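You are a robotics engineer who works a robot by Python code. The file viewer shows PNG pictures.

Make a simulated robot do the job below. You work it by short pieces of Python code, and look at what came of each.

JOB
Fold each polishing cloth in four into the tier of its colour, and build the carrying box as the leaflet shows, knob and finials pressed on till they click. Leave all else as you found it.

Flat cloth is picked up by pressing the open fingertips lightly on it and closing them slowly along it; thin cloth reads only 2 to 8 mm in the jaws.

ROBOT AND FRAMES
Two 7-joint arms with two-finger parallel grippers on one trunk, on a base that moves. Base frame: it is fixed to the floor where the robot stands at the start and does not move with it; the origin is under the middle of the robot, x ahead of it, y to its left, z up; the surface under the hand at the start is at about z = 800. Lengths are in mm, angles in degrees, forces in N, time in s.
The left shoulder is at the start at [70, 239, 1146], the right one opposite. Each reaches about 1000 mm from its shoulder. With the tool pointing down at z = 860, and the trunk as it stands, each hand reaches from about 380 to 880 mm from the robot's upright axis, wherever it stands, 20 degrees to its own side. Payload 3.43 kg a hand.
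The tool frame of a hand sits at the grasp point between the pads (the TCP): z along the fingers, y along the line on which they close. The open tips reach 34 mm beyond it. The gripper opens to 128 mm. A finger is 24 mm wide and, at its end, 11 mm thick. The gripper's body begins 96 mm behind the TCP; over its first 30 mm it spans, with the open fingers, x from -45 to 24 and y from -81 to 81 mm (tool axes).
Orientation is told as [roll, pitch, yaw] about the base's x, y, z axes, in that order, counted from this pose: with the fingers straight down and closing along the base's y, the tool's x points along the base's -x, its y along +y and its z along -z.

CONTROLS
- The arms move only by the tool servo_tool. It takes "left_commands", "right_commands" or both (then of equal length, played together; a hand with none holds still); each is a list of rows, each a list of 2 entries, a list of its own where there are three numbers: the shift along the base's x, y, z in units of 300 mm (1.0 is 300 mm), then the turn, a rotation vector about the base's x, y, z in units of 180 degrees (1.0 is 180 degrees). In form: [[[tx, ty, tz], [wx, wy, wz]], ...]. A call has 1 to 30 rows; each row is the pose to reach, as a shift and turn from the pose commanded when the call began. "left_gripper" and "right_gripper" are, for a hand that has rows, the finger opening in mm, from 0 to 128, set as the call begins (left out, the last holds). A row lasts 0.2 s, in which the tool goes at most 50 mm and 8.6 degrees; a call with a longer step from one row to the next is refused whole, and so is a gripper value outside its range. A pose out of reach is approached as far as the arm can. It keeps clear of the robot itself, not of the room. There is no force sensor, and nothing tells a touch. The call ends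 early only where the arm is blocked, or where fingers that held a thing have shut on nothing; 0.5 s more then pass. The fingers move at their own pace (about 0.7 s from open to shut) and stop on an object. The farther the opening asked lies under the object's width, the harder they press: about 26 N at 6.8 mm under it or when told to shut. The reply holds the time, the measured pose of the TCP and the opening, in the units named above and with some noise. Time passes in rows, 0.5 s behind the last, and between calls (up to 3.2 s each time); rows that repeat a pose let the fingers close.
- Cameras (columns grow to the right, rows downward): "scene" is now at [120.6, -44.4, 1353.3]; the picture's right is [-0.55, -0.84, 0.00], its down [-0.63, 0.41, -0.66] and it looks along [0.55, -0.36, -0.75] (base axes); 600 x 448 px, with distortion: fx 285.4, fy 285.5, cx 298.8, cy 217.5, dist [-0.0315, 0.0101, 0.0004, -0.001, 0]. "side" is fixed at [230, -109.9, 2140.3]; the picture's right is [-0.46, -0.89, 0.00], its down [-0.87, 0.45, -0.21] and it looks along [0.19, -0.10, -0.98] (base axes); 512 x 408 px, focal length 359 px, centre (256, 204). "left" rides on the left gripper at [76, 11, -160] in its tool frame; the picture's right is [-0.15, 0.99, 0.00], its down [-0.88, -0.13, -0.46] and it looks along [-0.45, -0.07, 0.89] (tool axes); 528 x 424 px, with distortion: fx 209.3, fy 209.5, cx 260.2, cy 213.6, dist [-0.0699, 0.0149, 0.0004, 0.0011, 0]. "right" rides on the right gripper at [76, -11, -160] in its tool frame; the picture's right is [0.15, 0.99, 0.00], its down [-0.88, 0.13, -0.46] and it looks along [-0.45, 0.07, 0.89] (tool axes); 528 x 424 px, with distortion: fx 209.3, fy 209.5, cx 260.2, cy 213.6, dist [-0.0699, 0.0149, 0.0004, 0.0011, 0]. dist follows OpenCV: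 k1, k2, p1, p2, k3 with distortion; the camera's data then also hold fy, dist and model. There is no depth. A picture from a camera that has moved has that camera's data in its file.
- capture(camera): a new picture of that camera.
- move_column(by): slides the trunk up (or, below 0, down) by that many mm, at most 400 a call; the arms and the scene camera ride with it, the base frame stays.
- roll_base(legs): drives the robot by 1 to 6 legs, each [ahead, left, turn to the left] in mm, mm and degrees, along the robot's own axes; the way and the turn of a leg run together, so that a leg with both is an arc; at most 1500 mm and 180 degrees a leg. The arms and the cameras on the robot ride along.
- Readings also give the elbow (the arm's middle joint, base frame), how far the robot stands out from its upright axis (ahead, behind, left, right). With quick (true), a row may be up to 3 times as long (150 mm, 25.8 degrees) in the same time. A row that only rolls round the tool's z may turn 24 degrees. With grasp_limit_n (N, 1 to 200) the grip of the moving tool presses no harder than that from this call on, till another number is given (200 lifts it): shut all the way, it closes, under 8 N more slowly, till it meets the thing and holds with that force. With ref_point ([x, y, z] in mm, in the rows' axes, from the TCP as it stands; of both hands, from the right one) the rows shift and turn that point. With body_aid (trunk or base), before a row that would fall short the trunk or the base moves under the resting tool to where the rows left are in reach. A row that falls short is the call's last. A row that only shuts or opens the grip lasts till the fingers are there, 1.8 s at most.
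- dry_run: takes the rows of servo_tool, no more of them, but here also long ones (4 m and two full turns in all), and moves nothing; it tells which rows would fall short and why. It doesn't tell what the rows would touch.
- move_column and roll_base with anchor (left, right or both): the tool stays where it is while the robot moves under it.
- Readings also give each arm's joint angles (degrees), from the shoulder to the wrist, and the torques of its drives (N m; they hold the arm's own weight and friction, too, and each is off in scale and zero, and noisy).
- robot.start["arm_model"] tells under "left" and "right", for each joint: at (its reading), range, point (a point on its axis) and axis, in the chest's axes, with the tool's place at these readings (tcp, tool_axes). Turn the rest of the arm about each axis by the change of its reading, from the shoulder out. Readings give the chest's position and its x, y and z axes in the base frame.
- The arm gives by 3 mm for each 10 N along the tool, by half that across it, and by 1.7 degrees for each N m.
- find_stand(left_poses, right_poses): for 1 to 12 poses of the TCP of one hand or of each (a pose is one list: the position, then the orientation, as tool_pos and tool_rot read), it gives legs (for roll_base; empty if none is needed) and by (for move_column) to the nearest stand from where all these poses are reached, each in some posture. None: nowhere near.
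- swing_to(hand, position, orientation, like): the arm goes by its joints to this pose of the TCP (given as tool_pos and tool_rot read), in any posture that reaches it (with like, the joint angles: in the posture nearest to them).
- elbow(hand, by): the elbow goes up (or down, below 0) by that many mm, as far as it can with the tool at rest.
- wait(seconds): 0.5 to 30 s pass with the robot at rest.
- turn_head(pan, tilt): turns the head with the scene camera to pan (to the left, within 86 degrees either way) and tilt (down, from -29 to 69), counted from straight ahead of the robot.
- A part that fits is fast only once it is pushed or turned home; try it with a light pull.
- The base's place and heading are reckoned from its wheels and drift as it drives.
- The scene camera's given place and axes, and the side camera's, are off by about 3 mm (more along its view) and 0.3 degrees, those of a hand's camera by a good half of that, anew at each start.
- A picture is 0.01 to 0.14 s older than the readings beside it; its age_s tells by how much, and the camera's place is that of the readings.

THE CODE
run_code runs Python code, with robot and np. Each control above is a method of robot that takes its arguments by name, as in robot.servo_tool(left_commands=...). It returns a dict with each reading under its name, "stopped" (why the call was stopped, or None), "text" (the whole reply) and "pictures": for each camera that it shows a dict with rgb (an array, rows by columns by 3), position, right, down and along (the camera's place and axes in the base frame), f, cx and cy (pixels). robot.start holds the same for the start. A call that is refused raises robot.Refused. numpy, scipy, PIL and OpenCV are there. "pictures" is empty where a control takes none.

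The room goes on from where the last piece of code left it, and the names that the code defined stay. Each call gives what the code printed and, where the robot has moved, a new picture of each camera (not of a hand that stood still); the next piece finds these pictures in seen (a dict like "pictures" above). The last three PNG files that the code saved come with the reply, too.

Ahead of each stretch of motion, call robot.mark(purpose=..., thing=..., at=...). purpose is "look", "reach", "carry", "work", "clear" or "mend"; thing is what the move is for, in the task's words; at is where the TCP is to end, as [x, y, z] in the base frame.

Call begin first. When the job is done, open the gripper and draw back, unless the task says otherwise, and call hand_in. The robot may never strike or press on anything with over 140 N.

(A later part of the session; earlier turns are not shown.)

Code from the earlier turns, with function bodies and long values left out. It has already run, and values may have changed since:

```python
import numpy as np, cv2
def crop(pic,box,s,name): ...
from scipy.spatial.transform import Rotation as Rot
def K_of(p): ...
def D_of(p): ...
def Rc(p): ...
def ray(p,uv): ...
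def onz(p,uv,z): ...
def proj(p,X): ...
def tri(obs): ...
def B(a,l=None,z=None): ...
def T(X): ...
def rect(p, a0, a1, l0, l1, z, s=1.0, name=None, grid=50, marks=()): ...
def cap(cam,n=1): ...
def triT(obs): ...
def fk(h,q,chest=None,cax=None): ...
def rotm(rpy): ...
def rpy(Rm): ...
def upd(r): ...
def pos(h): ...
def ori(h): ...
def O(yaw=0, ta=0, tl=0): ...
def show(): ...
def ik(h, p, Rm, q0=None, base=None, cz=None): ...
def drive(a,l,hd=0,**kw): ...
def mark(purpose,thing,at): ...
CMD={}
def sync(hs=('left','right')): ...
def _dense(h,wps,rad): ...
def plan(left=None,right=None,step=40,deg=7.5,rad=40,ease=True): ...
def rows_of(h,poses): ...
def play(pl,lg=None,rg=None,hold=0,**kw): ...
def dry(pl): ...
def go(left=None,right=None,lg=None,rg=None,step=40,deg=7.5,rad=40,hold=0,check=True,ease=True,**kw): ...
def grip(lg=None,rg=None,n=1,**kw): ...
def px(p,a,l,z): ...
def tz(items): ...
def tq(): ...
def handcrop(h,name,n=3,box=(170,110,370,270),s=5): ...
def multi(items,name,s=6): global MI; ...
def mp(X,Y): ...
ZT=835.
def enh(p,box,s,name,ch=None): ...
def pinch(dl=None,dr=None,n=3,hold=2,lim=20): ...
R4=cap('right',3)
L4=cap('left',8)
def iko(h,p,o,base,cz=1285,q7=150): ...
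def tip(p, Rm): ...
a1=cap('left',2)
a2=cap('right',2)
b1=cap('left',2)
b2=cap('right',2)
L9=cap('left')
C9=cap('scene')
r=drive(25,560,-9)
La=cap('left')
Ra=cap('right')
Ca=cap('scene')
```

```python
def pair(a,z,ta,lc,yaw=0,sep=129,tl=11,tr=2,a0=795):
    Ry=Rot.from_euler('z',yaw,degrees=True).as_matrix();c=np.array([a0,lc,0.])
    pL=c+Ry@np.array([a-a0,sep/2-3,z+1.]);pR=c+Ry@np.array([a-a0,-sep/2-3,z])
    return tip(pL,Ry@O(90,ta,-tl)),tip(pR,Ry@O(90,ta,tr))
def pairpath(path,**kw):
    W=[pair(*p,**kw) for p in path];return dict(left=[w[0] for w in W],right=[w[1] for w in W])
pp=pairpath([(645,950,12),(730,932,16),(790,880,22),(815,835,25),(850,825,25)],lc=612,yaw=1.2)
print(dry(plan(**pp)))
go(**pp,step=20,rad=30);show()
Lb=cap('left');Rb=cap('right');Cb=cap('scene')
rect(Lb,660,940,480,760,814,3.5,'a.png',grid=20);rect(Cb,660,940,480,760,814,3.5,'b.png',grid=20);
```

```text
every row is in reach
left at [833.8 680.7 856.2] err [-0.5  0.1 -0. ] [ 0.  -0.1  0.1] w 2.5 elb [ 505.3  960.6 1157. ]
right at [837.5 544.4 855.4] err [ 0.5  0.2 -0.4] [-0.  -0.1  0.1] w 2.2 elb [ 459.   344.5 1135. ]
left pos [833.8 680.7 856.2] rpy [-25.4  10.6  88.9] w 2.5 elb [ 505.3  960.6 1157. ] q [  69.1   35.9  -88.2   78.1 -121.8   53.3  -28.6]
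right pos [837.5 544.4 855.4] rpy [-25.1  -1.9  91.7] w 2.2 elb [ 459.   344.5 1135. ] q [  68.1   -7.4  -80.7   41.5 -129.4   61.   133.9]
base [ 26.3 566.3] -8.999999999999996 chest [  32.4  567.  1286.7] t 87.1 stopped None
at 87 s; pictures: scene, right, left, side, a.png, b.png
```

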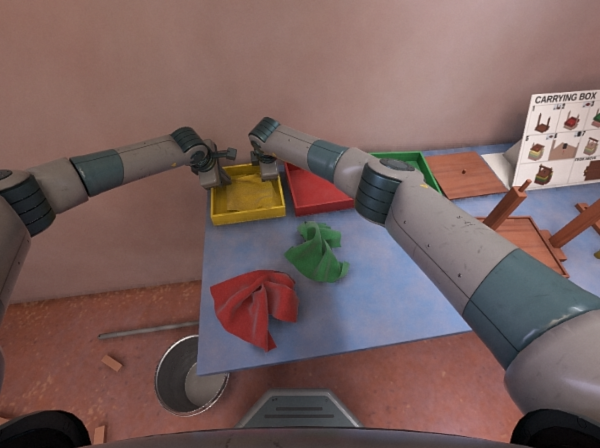

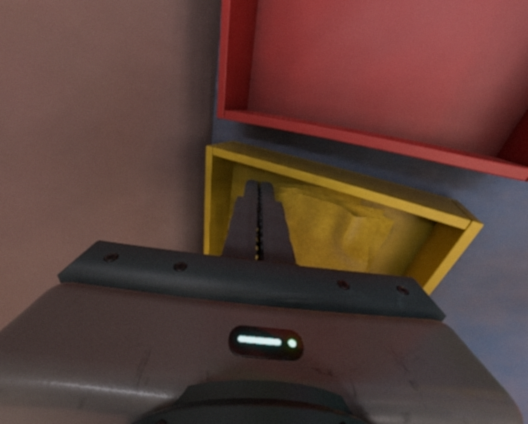

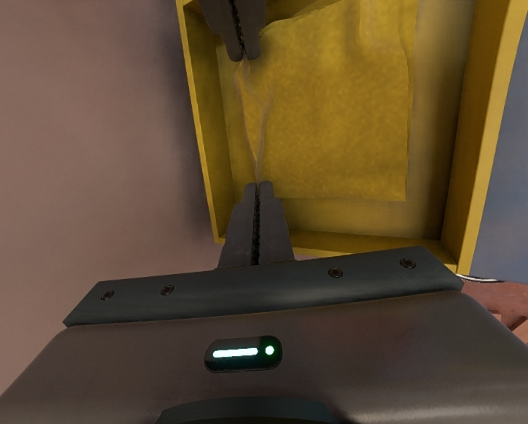

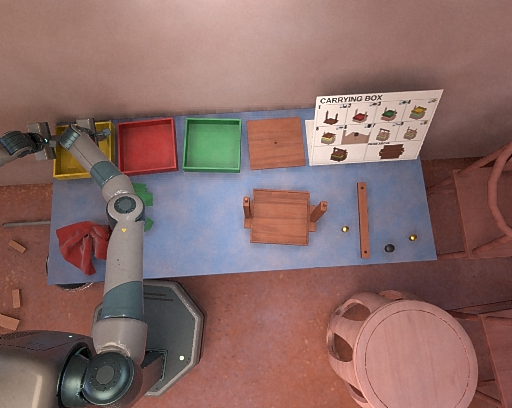

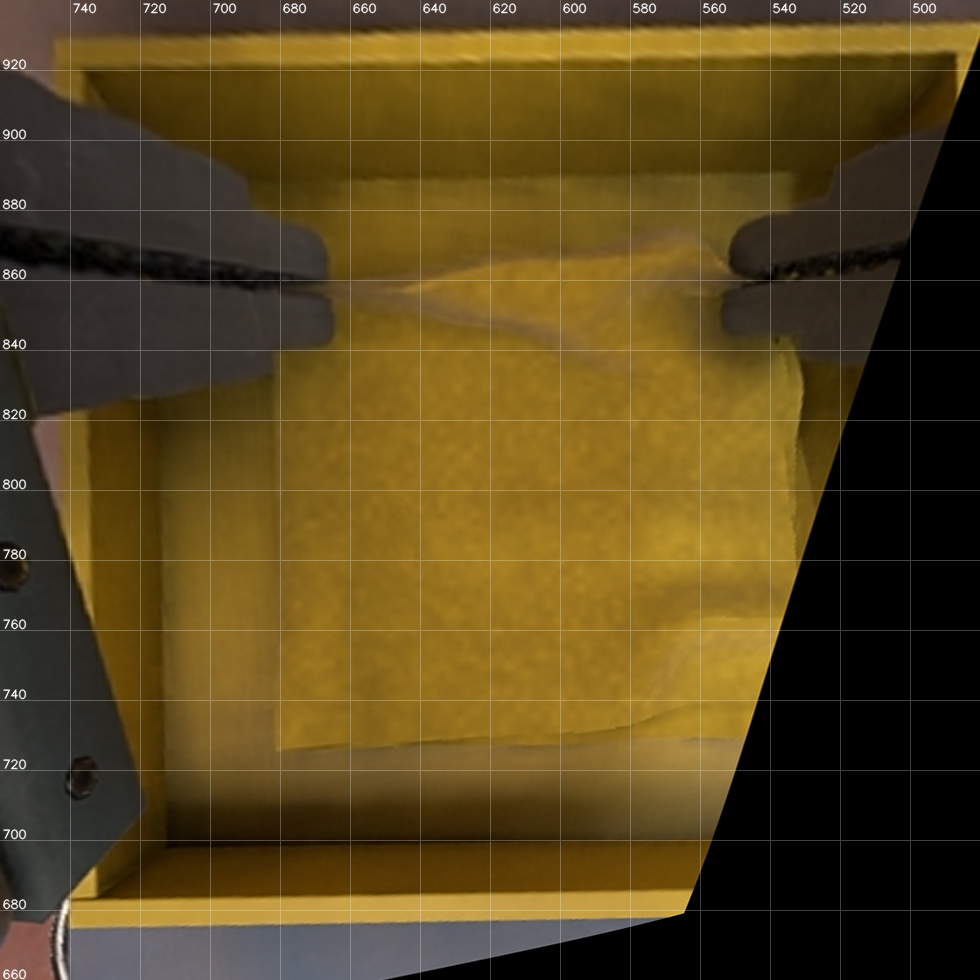

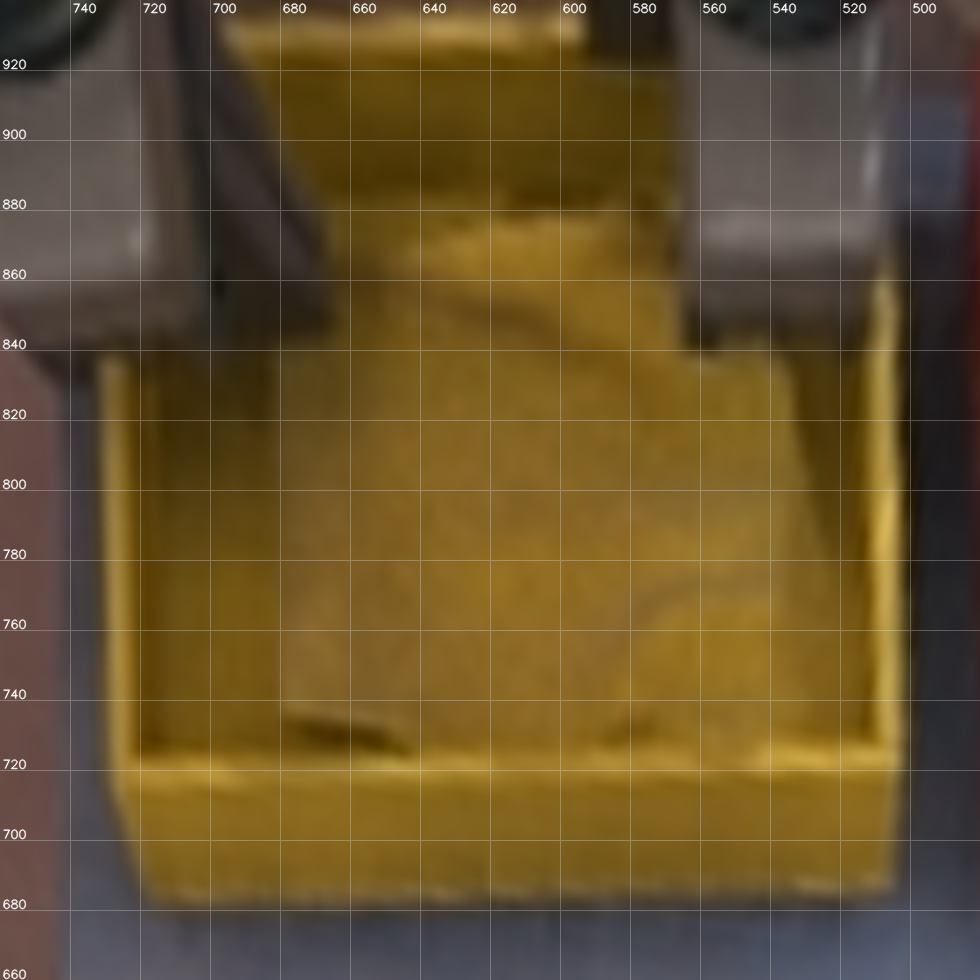

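```python
mark('clear','yellow polishing cloth',(760,612,960))
pl=plan(**pairpath([(846,850,25),(815,905,20),(770,935,12)],lc=612,yaw=1.2),step=22,rad=20)
pl={h:[CMD[h]]*1+v for h,v in pl.items()}
play(pl,lg=22,rg=22)
Lb=cap('left',3);Rb=cap('right',3);Cb=cap('scene',3)
im=rect(Lb,660,940,480,760,814,3.5,'a.png',grid=20);enh(Lb,(90,20,350,220),4,'b.png');enh(Rb,(130,100,400,260),4,'c.png')
```

```text
left at [761.3 680.1 968.5] err [-0.2  0.8 -0.1] [-0.1 -0.1 -0.2] w 21.5 elb [ 505.2  995.5 1222. ]
right at [764.4 543.2 968. ] err [ 0.   0.5 -0.2] [ 0.  -0.1 -0.2] w 22.2 elb [ 473.9  291.  1183. ]
at 90 s; pictures: scene, right, left, side, a.png, b.png, c.png
```

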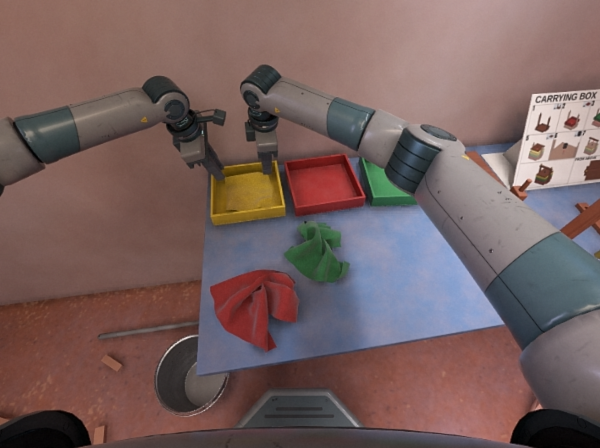

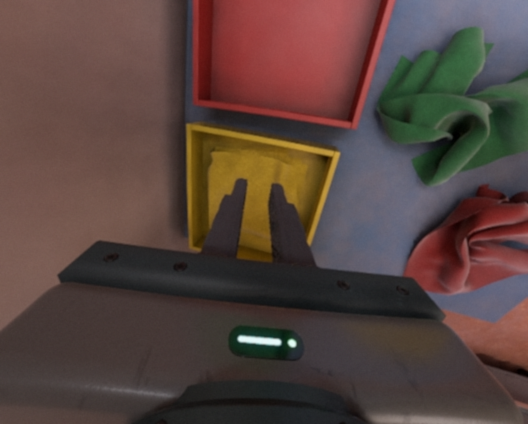

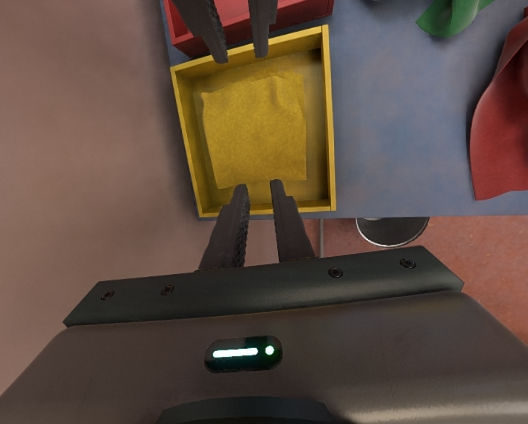

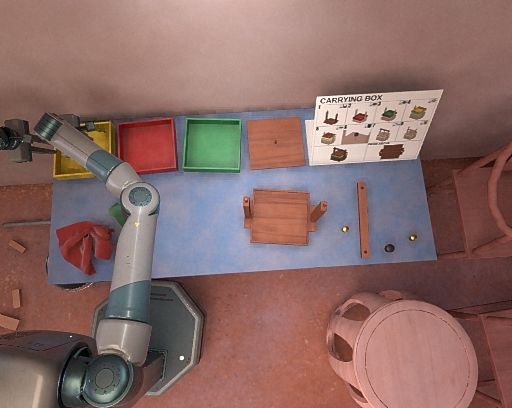

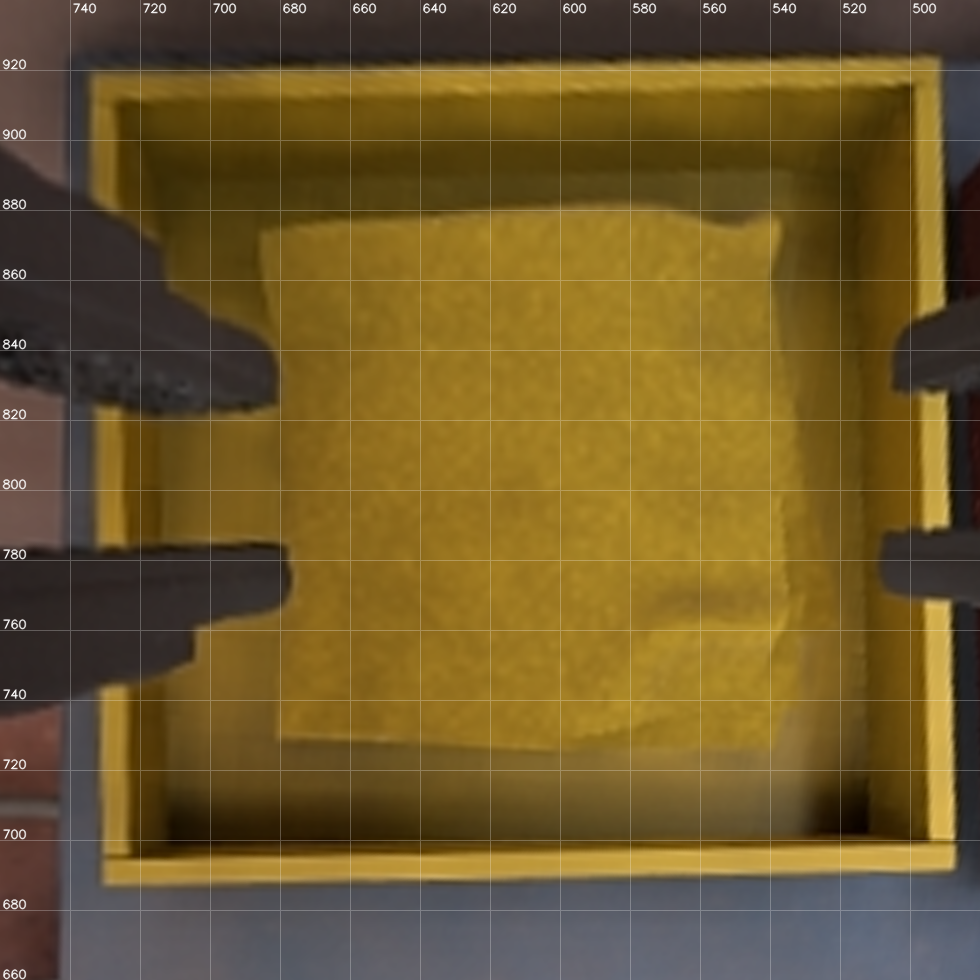

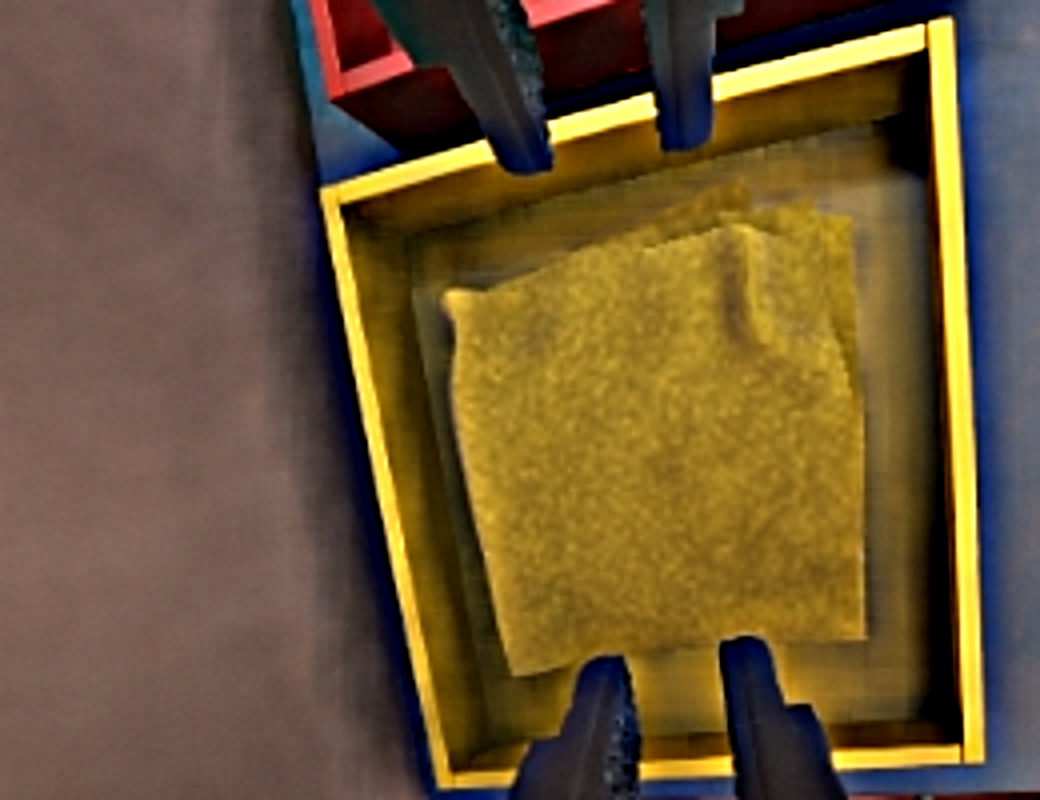

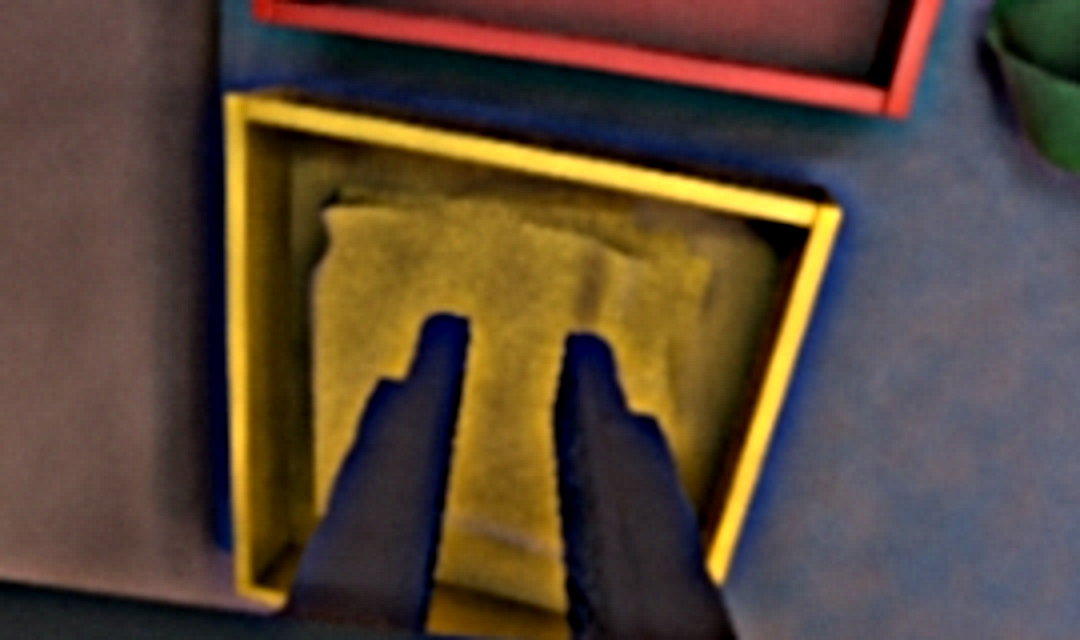

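```python
def gam(p,g=.65):
    q=dict(p);q['rgb']=(255*(p['rgb']/255.)**g).astype(np.uint8);return q
rect(gam(La),290,560,480,760,803,4,'a.png',grid=20)
rect(gam(Ra),430,690,320,580,803,4,'b.png',grid=20)
multi([(gam(L4),(0,0,2,2)),(gam(R4),(315,0,500,165))],'c.png',6)
```

```text
at 90 s; pictures: a.png, b.png, c.png
```

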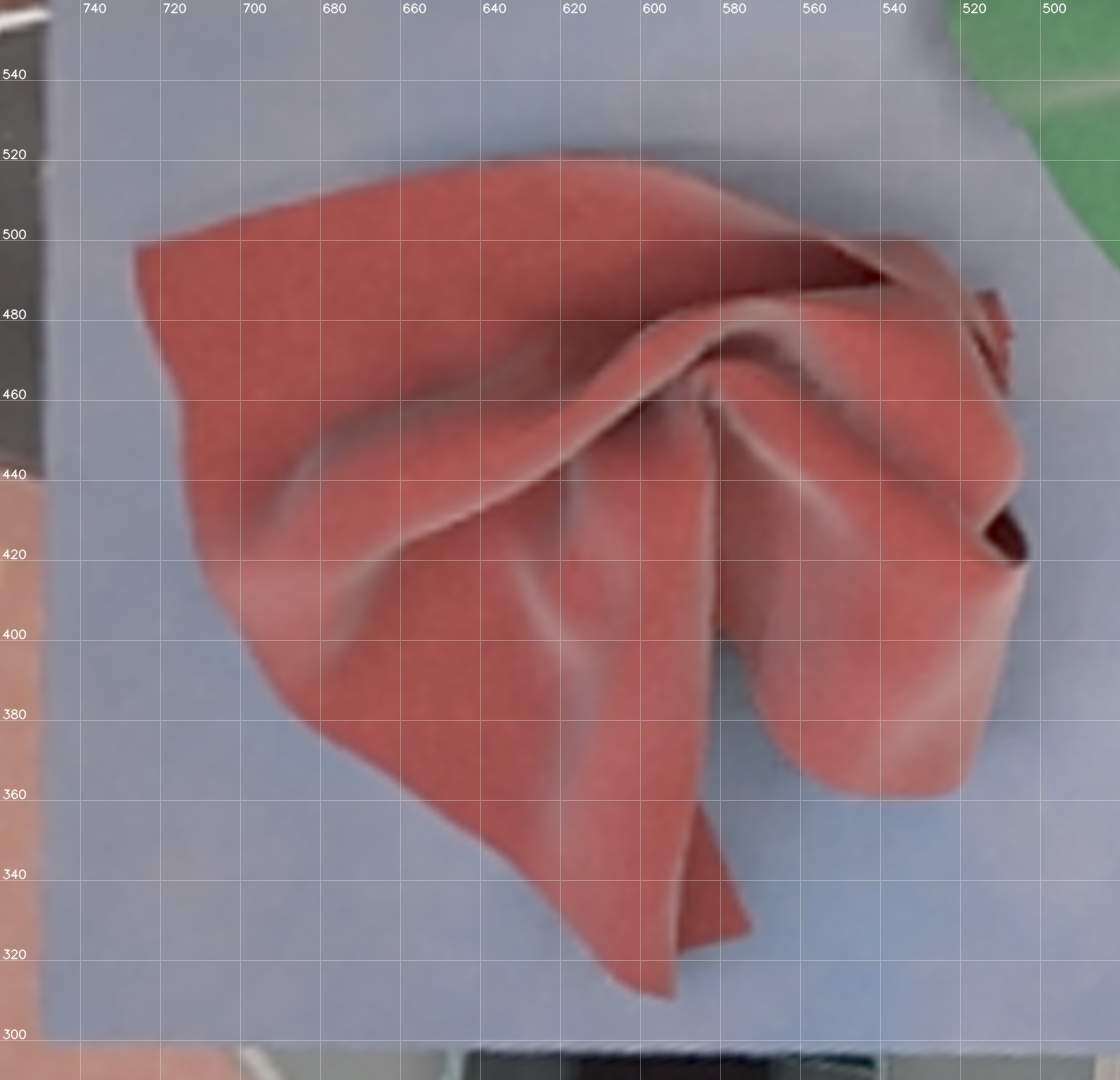

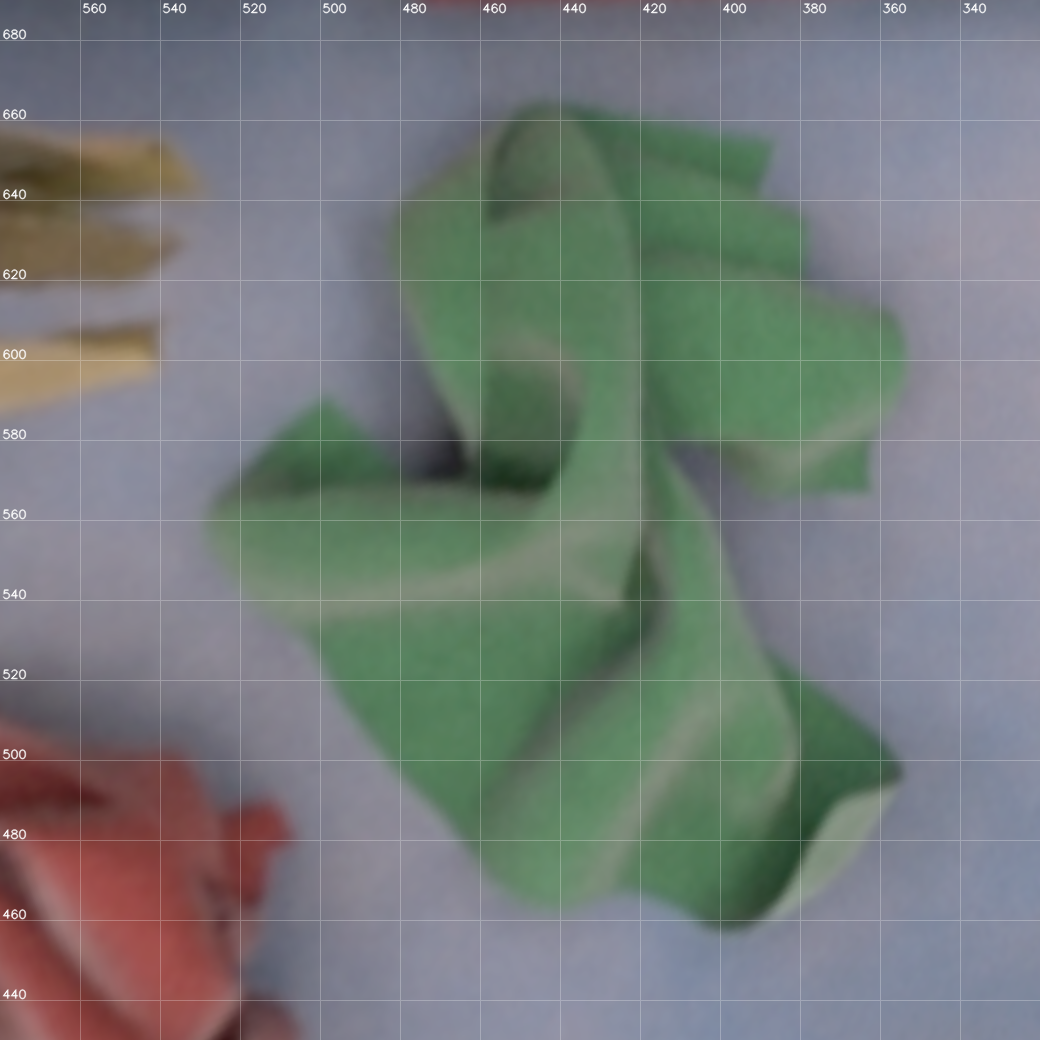

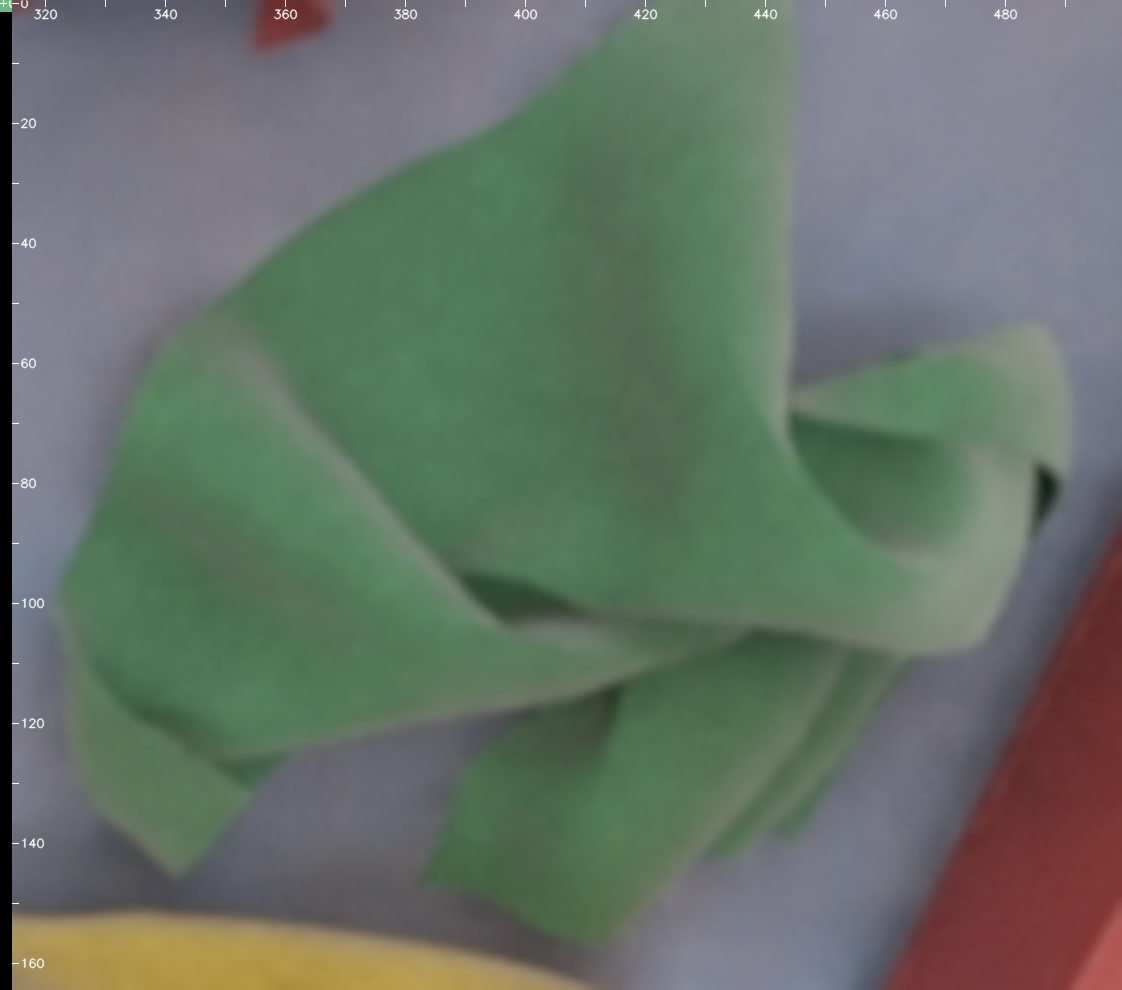

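```python
mark('reach','green polishing cloth',(490,371,850))
r=drive(-34,310,-15);print(r['stopped']);sync();show()
go(left=[((690,480,990),O(90,5,-5)),((640,580,990),O(90))],right=[((600,290,965),O(112,5,0)),((488,369,925),O(134))],rg=30,lg=44,step=35)
Rg=cap('right',4);Lg=cap('left',4);Cg=cap('scene',4)
rect(gam(Rg),430,690,320,580,803,4,'a.png',grid=20);rect(gam(Lg),430,690,320,580,803,4,'b.png',grid=20);
```

```text
None
left pos [708.  342.5 968.4] rpy [-12.2  11.   83.7] w 21.5 elb [ 487.   682.6 1222. ] q [  78.9   41.4  -86.    91.6 -103.9   71.2  -28.9]
right pos [696.5 206.5 967.9] rpy [-12.1  -2.   85.1] w 22.2 elb [ 380.8  -13.5 1184. ] q [  75.1   -0.8  -76.    62.1 -118.    85.6  140. ]
base [-33.3 305.9] -15.099999999999998 chest [ -28.7  308.  1285.7] t 92.3 stopped None
left at [639.9 579.5 989.7] err [-0.1 -0.5 -0.3] [ 0.1 -0.  -0.1] w 43.5 elb [ 400.   820.2 1256. ]
right at [487.7 368.5 925.4] err [-0.3 -0.5  0.4] [ 0.   0.1 -0.2] w 30.2 elb [ 375.7   47.7 1146. ]
at 95 s; pictures: scene, right, left, side, a.png, b.png
```

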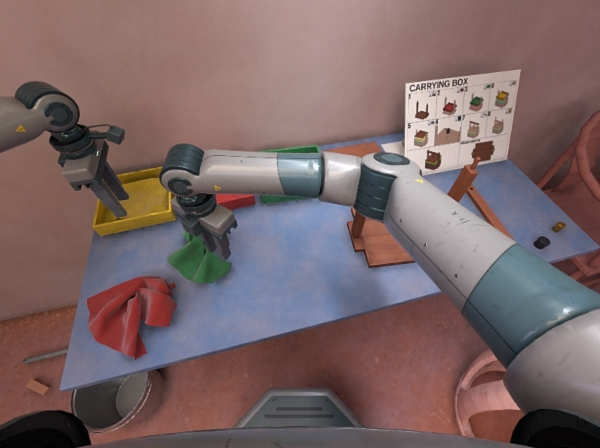

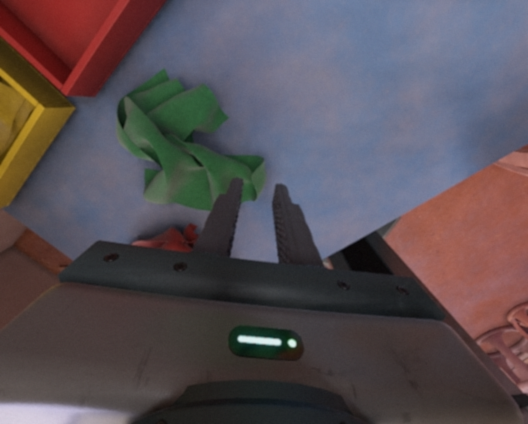

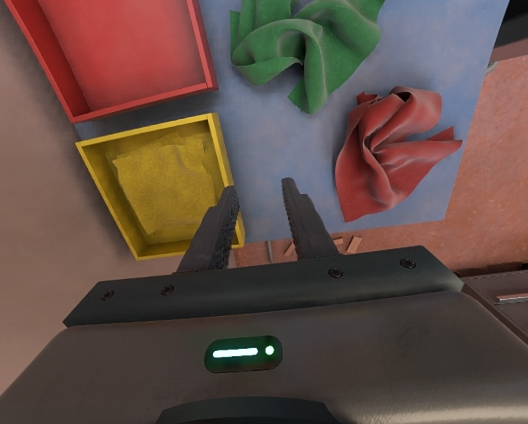

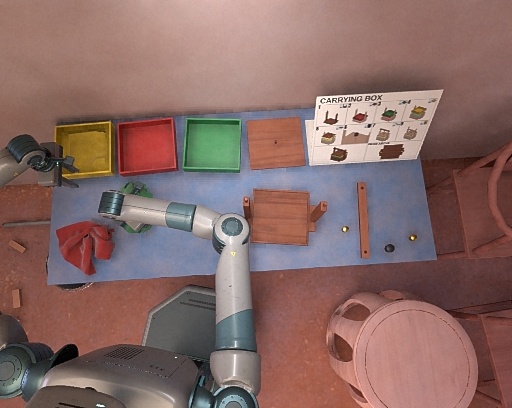

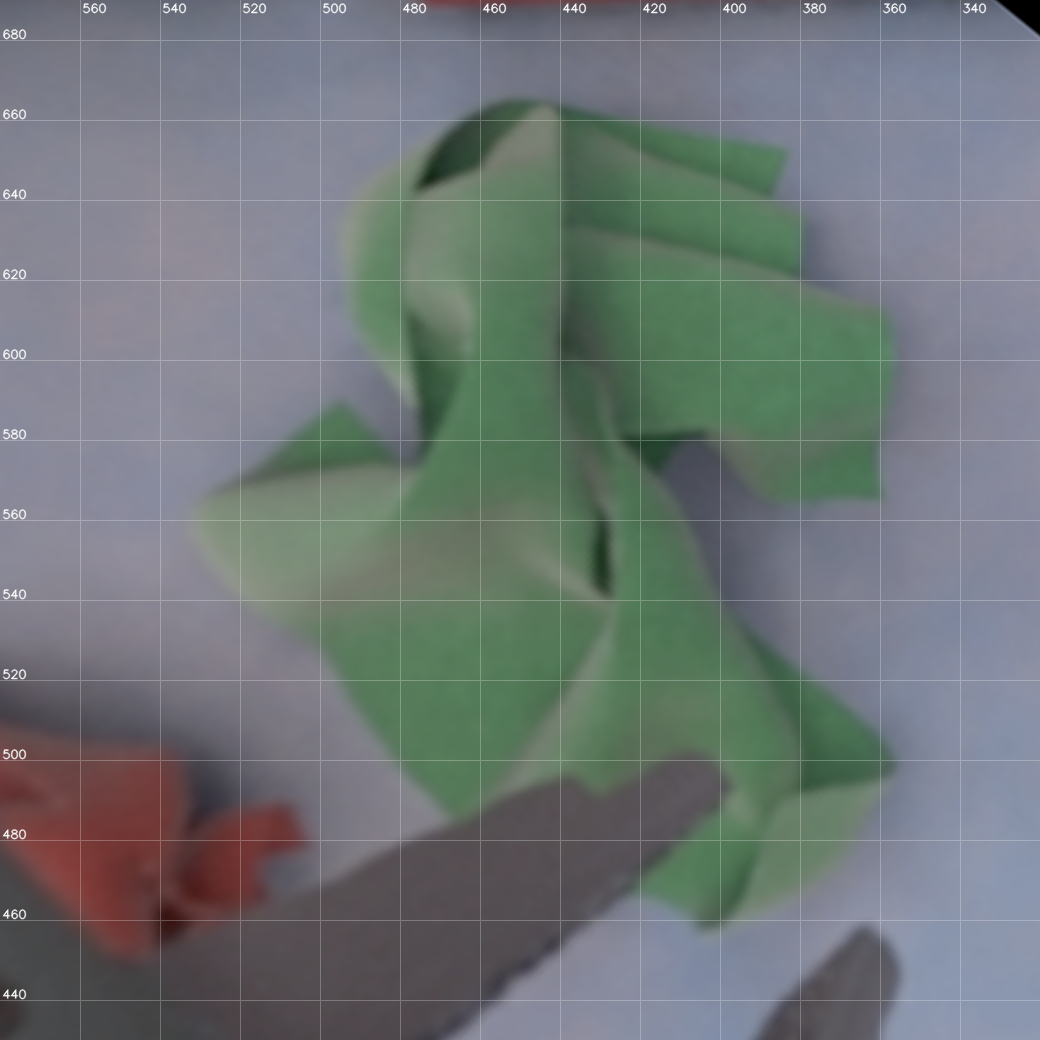

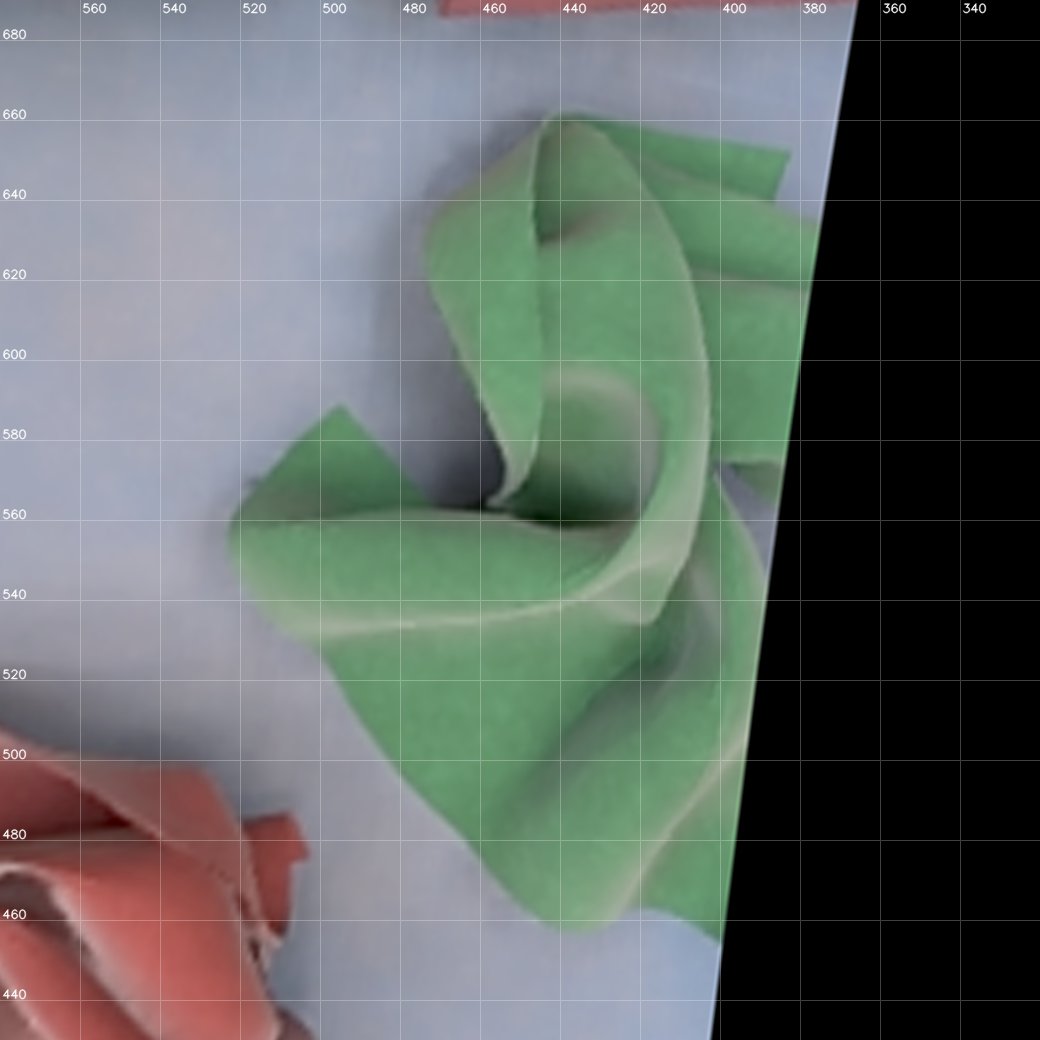

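```python
def un(u,n,z): return (u*.695+n*.719,-u*.719+n*.695,z)
go(right=[(un(70,615,875),O(134)),(un(70,613,858),O(134)),(un(70,607,848),O(134))],step=18,rad=8)
a2=cap('right',2)
grip(rg=0,n=3,grasp_limit_n=20)
b2=cap('right',2)
multi([(gam(a2),(170,110,340,250)),(gam(b2),(170,110,340,250))],'a.png',4)
```

```text
right at [484.5 371.1 847.8] err [-0.6 -0.5 -0.2] [ 0.   0.1 -0.2] w 30.2 elb [ 359.5   54.7 1107. ]
right at [484.6 371.  848.5] err [-0.5 -0.5  0.5] [-0.2  0.4 -0.2] w 1.8 elb [ 360.4   55.1 1107. ]
at 99 s; pictures: scene, right, side, a.png
```

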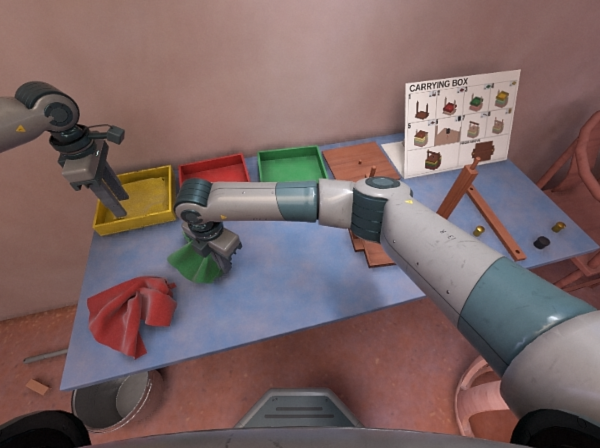

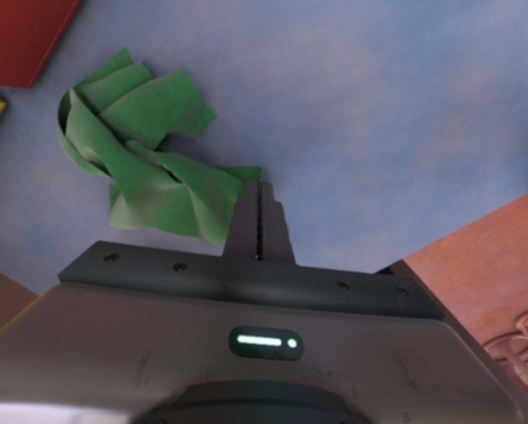

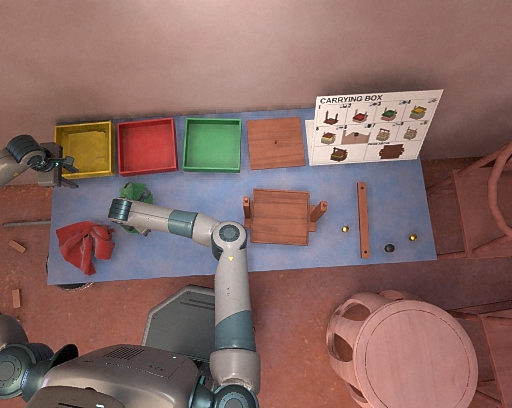

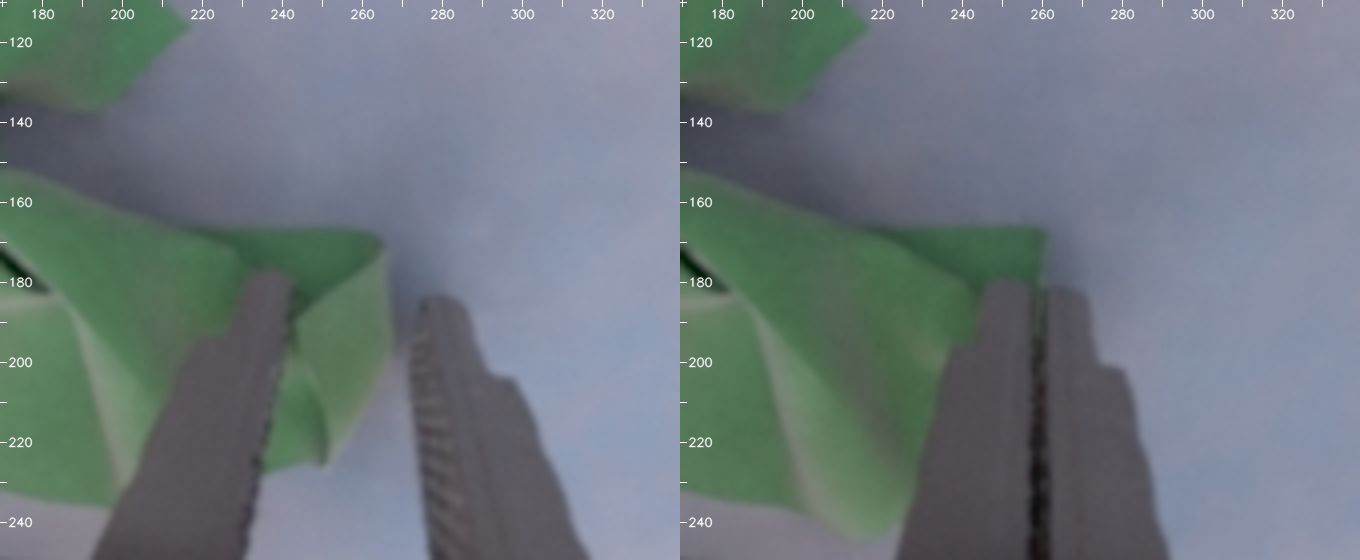

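```python
mark('work','green polishing cloth',(355,300,ZT+115))
go(left=[((640,520,975),O(90)),((610,420,940),O(90))],right=[((440,350,915),O(150)),((355,300,ZT+115),O(180))],step=25,grasp_limit_n=200)
Rg=cap('right',2);Lg=cap('left',2);Cg=cap('scene',2)
rect(gam(Lg),400,690,250,560,803,3.5,'a.png',grid=20);rect(gam(Rg),400,690,250,560,803,3.5,'b.png',grid=20);
```

```text
left at [609.8 419.9 940.4] err [-0.2 -0.1  0.4] [ 0.1 -0.  -0.1] w 43.5 elb [ 467.1  725.2 1222. ]
right at [354.3 299.2 950.9] err [-0.7 -0.8  0.9] [0.2 0.  0.1] w 1.8 elb [ 369.8  -38.  1160. ]
at 101 s; pictures: scene, right, left, side, a.png, b.png
```

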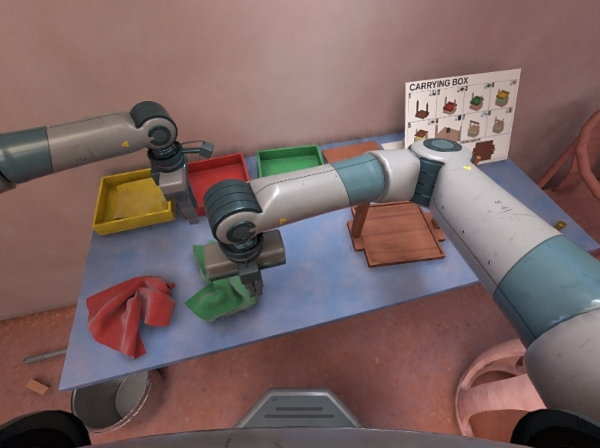

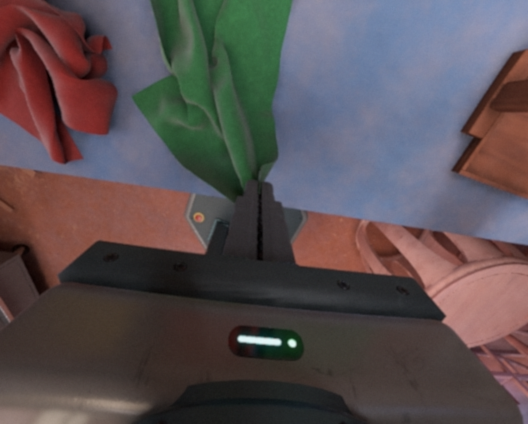

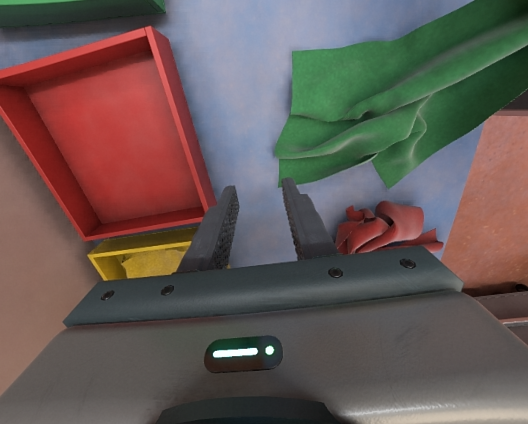

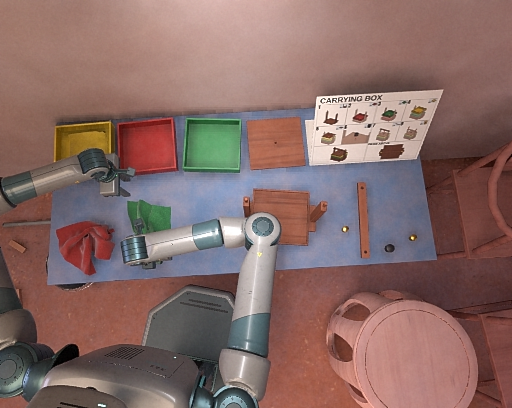

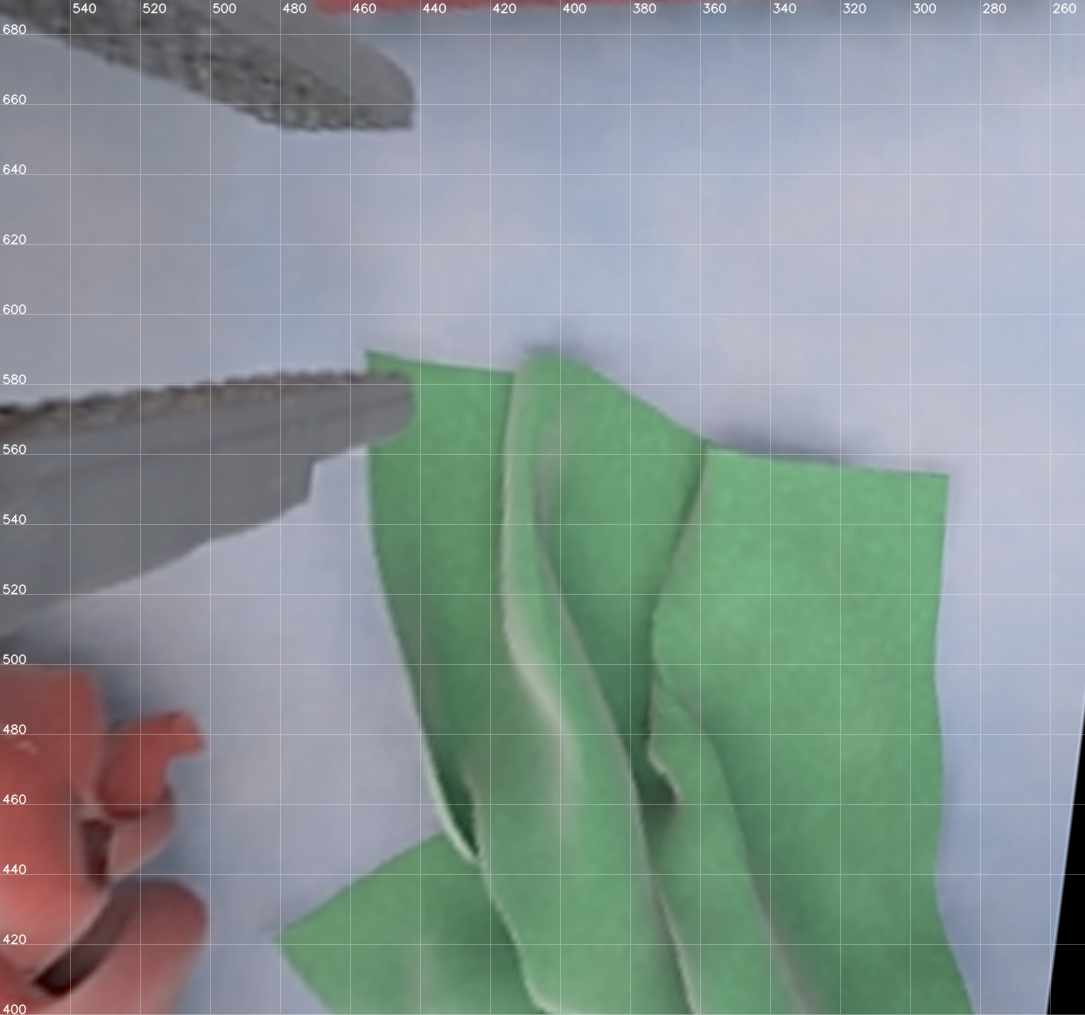

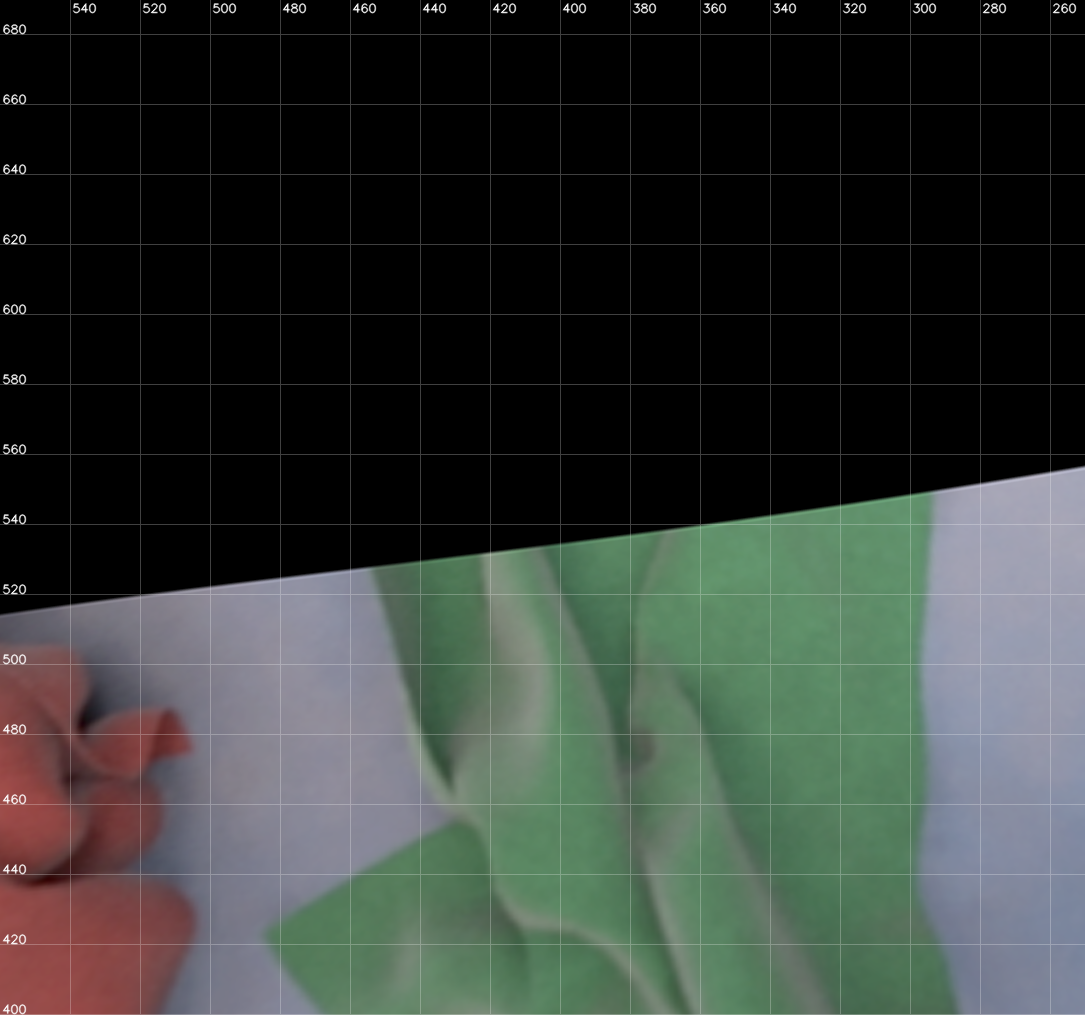

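```python
mark('reach','green polishing cloth',(542,321,ZT))
go(left=[((548,330,880),O(172)),((541.5,321.5,855),O(182)),((541.5,321.5,833.2),O(182))],right=[(335,298,ZT+90),(328,298,ZT+80),(326,298,ZT+76)],step=25,deg=8.4,rad=12)
a1=cap('left',2)
grip(lg=0,n=4,grasp_limit_n=20)
b1=cap('left',2)
multi([(gam(a1),(170,110,340,250)),(gam(b1),(170,110,340,250))],'a.png',4)
```

```text
left at [540.9 320.5 836.1] err [-0.6 -1.   2.9] [ 0.2  0.  -0.1] w 43.8 elb [ 471.8  647.5 1125. ]
right at [324.7 297.6 911.5] err [-1.3 -0.4  0.5] [ 0.2 -0.1  0. ] w 1.8 elb [ 358.1  -38.8 1130. ]
left at [541.4 320.3 836.3] err [-0.1 -1.2  3.1] [ 0.2 -0.3 -0.1] w 2.0 elb [ 471.8  647.5 1125. ]
at 107 s; pictures: scene, right, left, side, a.png
```

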